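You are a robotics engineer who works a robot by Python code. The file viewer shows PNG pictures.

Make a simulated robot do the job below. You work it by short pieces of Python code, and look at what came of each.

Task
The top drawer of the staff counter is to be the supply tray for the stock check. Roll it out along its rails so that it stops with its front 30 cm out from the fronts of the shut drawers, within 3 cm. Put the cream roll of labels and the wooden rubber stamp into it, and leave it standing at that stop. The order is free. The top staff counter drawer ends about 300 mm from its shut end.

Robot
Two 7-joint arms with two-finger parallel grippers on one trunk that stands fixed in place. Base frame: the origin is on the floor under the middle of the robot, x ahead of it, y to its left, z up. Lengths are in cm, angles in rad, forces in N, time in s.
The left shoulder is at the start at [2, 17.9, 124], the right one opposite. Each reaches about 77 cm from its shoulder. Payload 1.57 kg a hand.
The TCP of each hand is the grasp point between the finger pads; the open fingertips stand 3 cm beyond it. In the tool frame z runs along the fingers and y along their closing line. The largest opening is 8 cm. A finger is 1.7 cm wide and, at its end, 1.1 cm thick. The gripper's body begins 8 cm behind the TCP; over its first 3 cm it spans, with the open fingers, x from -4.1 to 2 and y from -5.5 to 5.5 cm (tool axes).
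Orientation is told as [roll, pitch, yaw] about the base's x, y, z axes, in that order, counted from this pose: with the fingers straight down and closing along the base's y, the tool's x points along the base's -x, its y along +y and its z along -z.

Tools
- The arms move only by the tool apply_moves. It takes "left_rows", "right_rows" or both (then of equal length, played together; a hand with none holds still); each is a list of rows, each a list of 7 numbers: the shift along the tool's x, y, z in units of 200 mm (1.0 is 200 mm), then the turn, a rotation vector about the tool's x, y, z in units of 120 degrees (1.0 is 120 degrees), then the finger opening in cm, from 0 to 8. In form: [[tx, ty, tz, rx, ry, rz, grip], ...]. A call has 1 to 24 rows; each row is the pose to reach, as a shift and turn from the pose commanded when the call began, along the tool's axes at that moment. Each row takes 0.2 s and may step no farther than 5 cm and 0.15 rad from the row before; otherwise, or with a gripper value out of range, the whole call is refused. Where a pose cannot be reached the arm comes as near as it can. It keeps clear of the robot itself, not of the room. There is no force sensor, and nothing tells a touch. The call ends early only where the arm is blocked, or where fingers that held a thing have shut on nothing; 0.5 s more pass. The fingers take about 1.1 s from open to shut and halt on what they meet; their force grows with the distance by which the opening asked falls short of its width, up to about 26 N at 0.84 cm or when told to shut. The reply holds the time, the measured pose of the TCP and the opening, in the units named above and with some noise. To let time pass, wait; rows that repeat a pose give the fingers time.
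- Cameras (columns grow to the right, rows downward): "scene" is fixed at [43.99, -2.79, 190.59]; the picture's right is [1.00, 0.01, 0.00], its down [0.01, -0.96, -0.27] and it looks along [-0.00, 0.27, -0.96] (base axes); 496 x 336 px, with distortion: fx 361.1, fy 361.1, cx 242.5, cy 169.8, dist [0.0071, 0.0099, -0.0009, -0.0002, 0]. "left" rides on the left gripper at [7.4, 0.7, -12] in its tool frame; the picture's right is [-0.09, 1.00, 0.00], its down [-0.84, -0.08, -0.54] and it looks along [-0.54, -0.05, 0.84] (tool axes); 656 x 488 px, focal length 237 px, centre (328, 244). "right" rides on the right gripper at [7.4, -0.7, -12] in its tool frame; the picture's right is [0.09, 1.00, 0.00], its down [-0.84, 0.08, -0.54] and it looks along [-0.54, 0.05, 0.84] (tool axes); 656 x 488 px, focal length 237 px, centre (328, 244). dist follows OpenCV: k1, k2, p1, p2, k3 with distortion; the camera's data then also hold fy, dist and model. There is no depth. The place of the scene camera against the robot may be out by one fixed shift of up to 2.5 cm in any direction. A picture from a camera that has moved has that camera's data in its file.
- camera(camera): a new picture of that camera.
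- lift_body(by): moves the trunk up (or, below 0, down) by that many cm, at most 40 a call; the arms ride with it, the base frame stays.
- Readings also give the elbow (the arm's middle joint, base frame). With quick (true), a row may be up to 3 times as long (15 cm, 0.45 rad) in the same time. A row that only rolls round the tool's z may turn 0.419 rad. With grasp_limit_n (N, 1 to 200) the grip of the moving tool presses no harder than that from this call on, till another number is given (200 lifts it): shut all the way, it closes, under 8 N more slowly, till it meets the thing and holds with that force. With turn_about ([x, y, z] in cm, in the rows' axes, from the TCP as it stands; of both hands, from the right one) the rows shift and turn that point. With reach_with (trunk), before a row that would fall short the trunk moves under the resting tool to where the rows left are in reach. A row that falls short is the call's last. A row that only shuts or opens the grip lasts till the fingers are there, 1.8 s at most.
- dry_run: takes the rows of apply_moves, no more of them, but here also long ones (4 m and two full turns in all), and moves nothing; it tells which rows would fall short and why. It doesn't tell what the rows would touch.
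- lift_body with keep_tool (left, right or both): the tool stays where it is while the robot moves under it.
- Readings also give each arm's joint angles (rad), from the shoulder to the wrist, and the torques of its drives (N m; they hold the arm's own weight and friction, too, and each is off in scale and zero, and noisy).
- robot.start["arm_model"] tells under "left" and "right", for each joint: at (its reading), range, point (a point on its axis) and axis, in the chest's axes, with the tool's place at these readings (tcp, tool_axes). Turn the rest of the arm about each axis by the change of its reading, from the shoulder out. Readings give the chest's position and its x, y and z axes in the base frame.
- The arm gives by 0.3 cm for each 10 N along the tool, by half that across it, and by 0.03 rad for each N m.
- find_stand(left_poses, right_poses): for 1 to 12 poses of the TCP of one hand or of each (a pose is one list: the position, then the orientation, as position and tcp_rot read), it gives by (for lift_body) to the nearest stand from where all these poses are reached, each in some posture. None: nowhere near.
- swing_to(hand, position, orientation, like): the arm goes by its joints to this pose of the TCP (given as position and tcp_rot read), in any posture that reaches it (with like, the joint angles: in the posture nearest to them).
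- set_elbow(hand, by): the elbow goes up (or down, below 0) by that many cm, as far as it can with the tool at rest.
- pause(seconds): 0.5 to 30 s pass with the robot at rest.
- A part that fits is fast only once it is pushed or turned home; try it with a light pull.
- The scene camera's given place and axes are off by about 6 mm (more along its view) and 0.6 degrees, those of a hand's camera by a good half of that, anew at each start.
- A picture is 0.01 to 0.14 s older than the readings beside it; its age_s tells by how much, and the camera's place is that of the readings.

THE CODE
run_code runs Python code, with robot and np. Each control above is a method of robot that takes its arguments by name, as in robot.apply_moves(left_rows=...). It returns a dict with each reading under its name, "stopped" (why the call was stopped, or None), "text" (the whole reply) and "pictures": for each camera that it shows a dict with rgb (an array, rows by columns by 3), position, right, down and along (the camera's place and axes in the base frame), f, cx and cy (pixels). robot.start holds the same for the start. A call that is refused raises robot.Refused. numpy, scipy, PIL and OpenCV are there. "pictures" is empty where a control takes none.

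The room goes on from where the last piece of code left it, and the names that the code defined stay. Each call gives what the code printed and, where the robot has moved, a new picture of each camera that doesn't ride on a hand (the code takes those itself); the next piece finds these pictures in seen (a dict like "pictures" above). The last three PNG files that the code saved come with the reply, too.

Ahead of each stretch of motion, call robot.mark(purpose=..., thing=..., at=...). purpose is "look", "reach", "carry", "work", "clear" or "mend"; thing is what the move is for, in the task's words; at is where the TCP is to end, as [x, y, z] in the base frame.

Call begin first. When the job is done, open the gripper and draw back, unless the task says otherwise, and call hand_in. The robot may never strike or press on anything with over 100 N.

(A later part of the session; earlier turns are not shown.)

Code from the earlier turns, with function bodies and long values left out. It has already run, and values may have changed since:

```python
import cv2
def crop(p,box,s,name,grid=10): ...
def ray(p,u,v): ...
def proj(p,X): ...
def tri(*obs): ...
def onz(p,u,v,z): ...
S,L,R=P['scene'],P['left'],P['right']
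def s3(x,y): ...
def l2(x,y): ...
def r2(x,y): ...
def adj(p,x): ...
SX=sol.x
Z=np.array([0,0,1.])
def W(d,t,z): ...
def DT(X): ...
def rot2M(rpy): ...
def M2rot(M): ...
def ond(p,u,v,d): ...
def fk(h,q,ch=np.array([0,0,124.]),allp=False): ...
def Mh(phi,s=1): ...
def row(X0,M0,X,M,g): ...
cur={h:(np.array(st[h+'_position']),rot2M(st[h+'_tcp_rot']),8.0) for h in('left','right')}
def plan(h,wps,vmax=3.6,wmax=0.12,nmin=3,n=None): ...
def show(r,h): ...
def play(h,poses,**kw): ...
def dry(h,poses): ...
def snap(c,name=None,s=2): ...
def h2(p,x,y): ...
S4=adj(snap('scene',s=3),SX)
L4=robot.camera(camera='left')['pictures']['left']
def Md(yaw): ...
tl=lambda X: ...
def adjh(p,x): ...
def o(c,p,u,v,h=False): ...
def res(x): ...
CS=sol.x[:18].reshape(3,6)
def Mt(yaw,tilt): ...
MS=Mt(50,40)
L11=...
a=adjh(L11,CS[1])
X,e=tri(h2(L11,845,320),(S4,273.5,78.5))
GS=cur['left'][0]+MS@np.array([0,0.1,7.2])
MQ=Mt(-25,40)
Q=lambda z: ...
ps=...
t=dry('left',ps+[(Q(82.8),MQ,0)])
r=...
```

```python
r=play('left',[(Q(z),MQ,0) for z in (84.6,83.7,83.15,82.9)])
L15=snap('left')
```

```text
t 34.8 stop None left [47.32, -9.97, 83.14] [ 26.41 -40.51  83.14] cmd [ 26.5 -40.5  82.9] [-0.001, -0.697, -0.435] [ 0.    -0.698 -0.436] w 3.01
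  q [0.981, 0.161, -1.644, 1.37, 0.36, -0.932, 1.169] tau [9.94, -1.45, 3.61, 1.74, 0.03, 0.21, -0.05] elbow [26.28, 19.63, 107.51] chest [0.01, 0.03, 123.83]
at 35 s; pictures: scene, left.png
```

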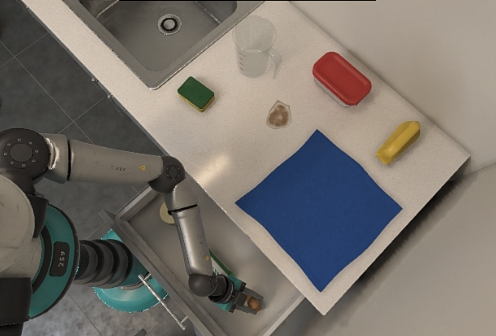

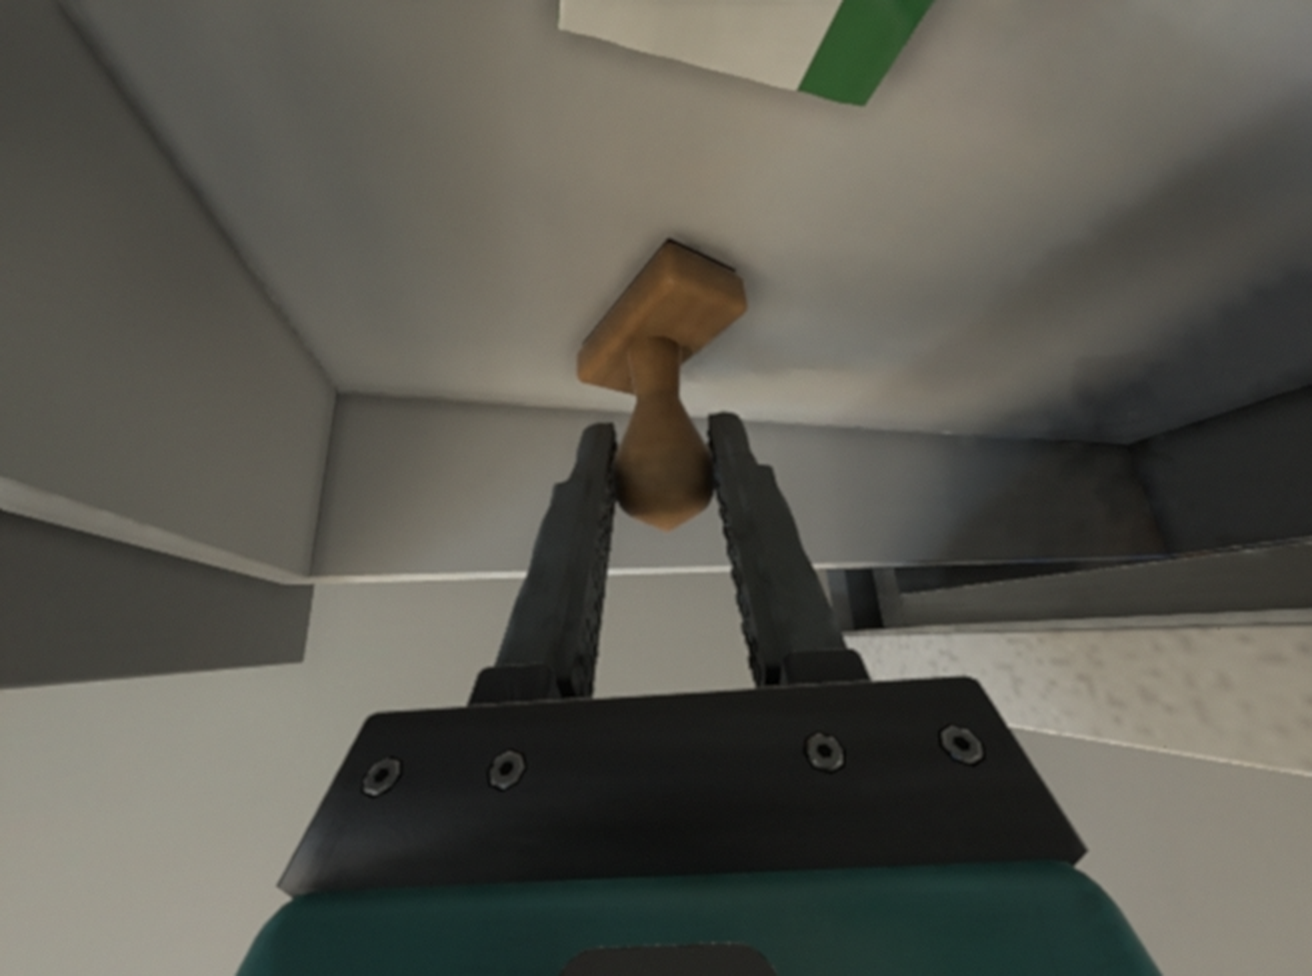

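```python
E0=cur['left'][0];fin=W(27,-27,105)
ps=[(E0,MQ,6.0)]
sv=cur['left'];cur['left']=ps[0];ps+=plan('left',[(E0-7*MQ[:,2]+Z,MQ,7.0),(fin,Mt(-15,35),8.0)],vmax=3.5);cur['left']=sv
t=dry('left',ps);print(len(ps),t)
if t.startswith('every'):
    robot.mark(purpose='clear',thing='wooden rubber stamp',at=list(fin))
    r=play('left',ps);show(r,'right')
L16=snap('left');R5=snap('right');S8=adj(snap('scene',s=3),SX)
g=lambda p,b:cv2.cvtColor(p['rgb'],cv2.COLOR_RGB2GRAY)[b[1]:b[3],b[0]:b[2]].astype(np.float32)
print('drawer shift px since release',cv2.phaseCorrelate(g(S4,(130,268,190,335)),g(S8,(130,268,190,335))))
```

```text
11 every row is in reach
t 38.0 stop None left [38.05, -0.14, 105.18] [ 26.81 -27.   105.18] cmd [ 27. -27. 105.] [-0.003, -0.611, -0.263] [-0.    -0.611 -0.262] w 7.86
  q [1.279, 0.503, -1.353, 2.276, 0.808, -1.689, 1.358] tau [10.38, -1.29, 4.39, 0.88, -0.55, 0.15, 0.01] elbow [27.81, 29.22, 116.87] chest [0.03, 0.02, 123.84]
t 38.0 stop None right [16.08, -20.57, 84.53] [ -3.17 -25.92  84.53] cmd [ -3.18 -25.78  84.5 ] [1.047, 0.0, -0.783] [ 1.047  0.    -0.785] w 7.98
  q [-1.145, 0.642, 0.218, 2.1, -1.054, 0.517, 2.854] tau [-3.67, 3.58, 3.19, 3.4, 0.63, 0.31, 0.06] elbow [-17.5, -35.87, 111.84] chest [0.03, 0.02, 123.84]
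drawer shift px since release ((-0.20344497075987533, 0.05649292305854203), 0.7909998877180947)
at 38 s; pictures: scene, left.png, right.png, scene.png
```

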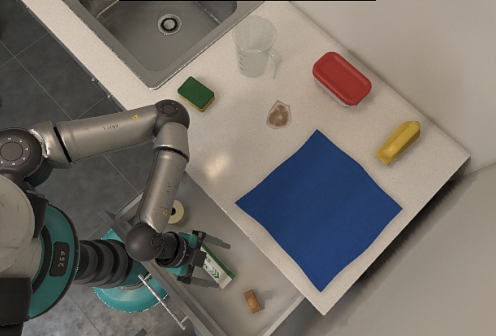

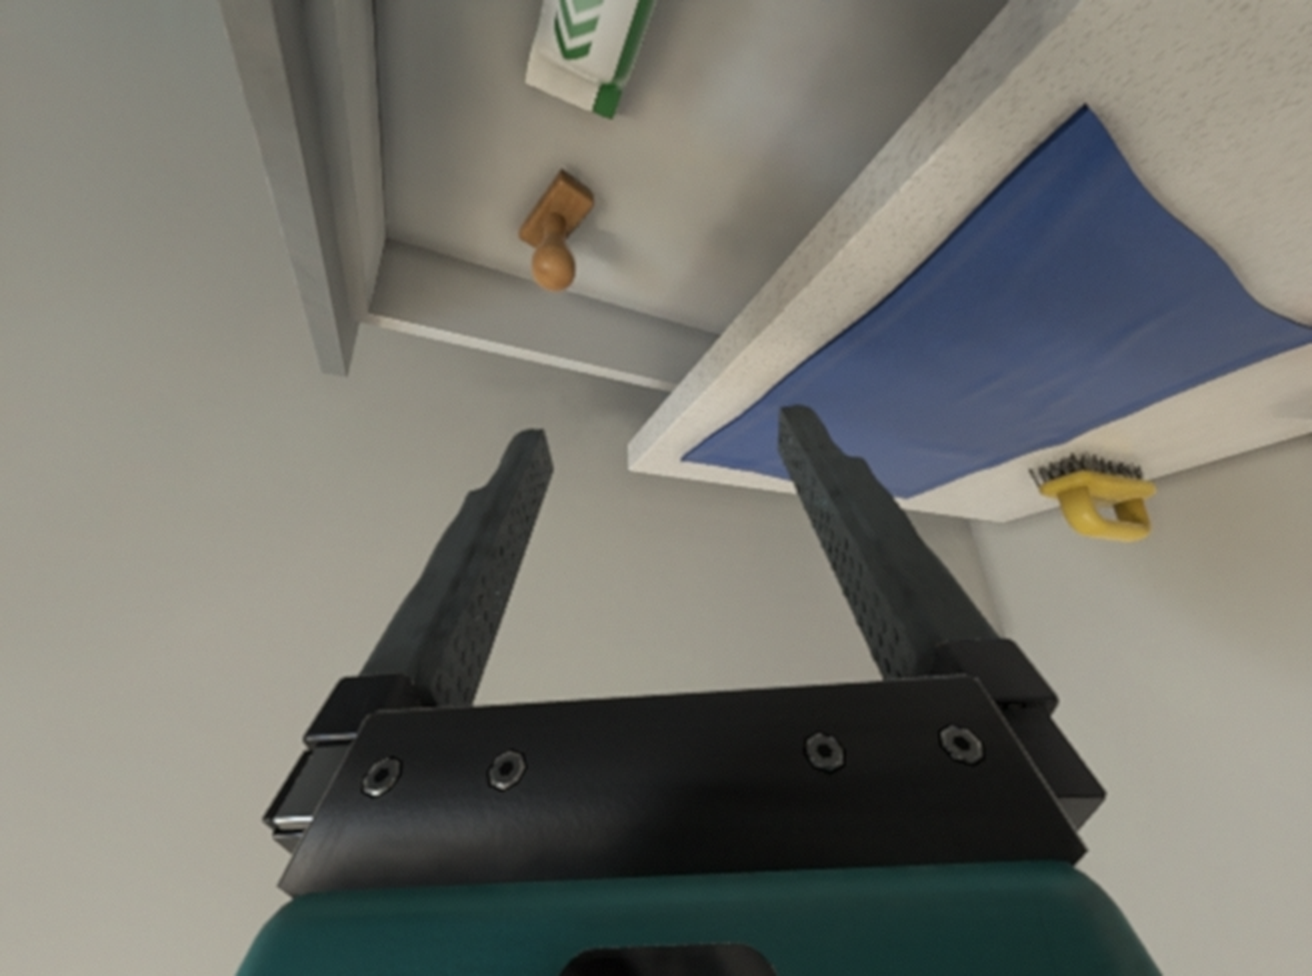

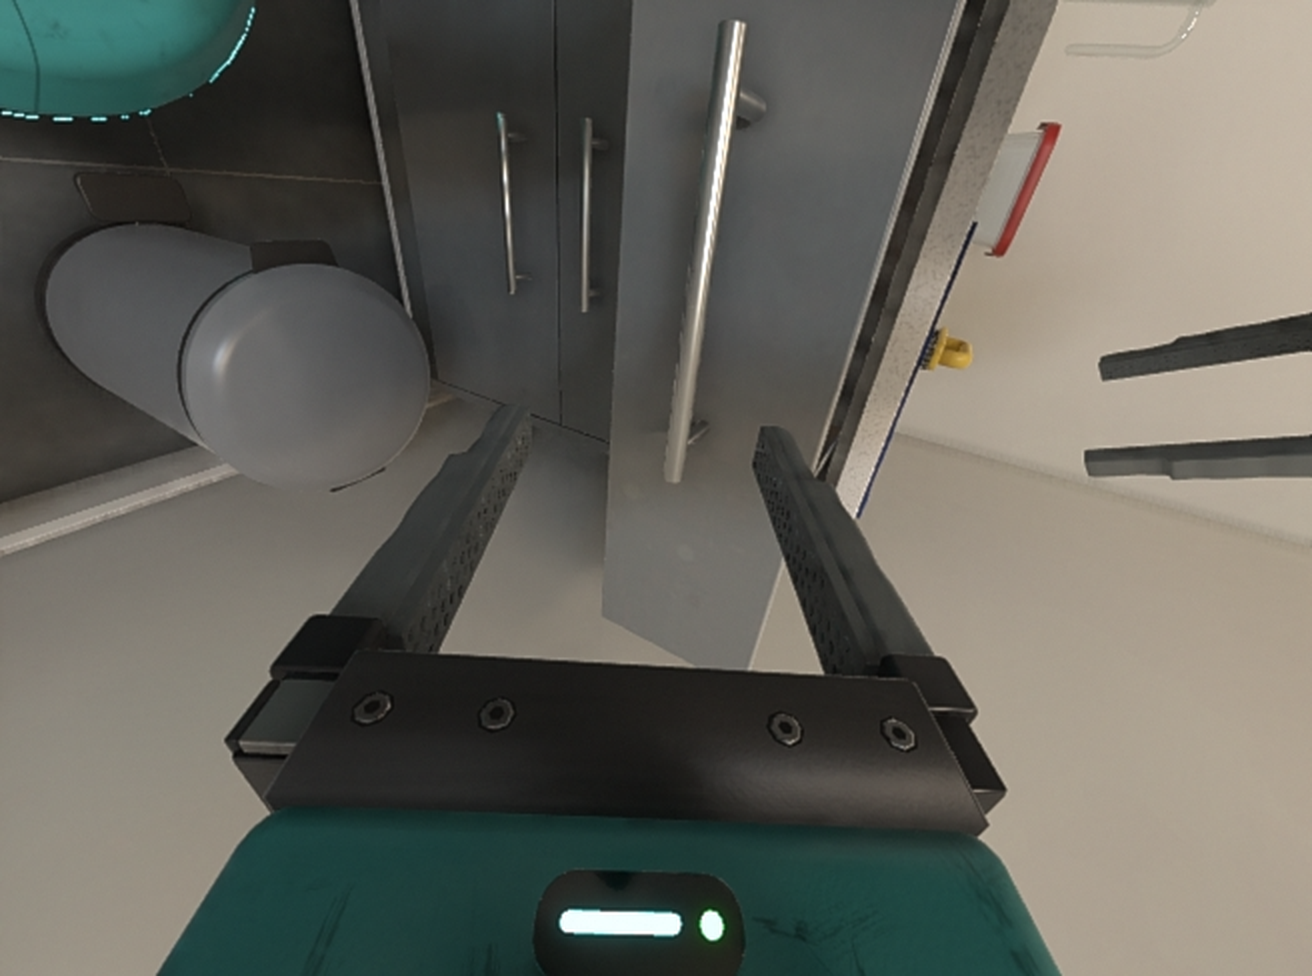

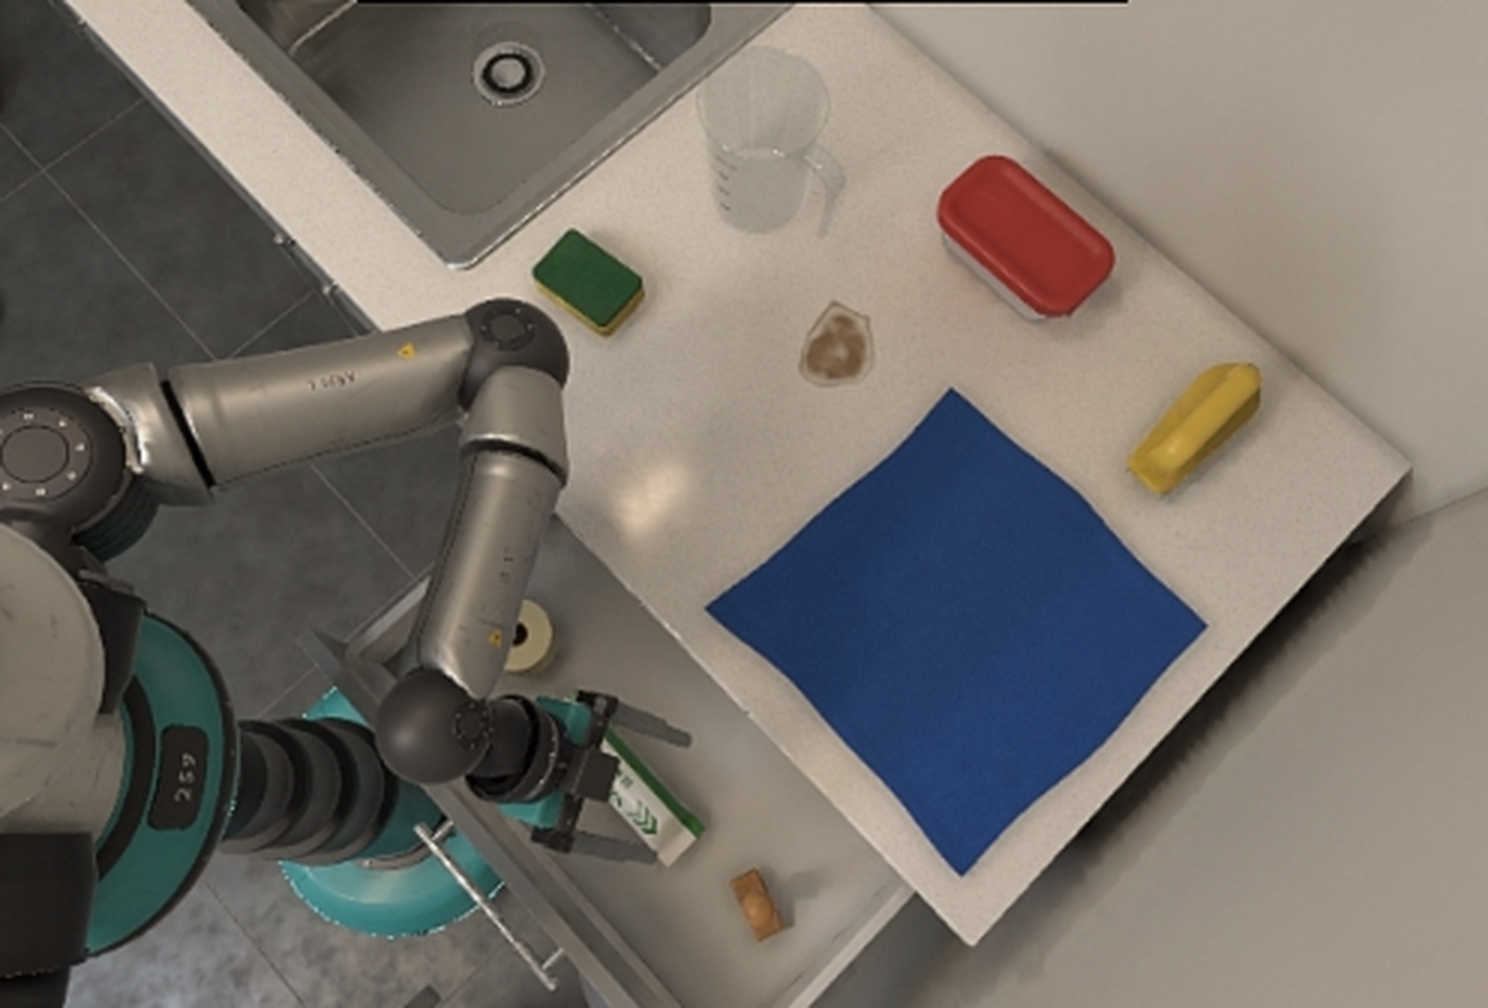

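Request:
hand_in()

```text
Handed in.
```

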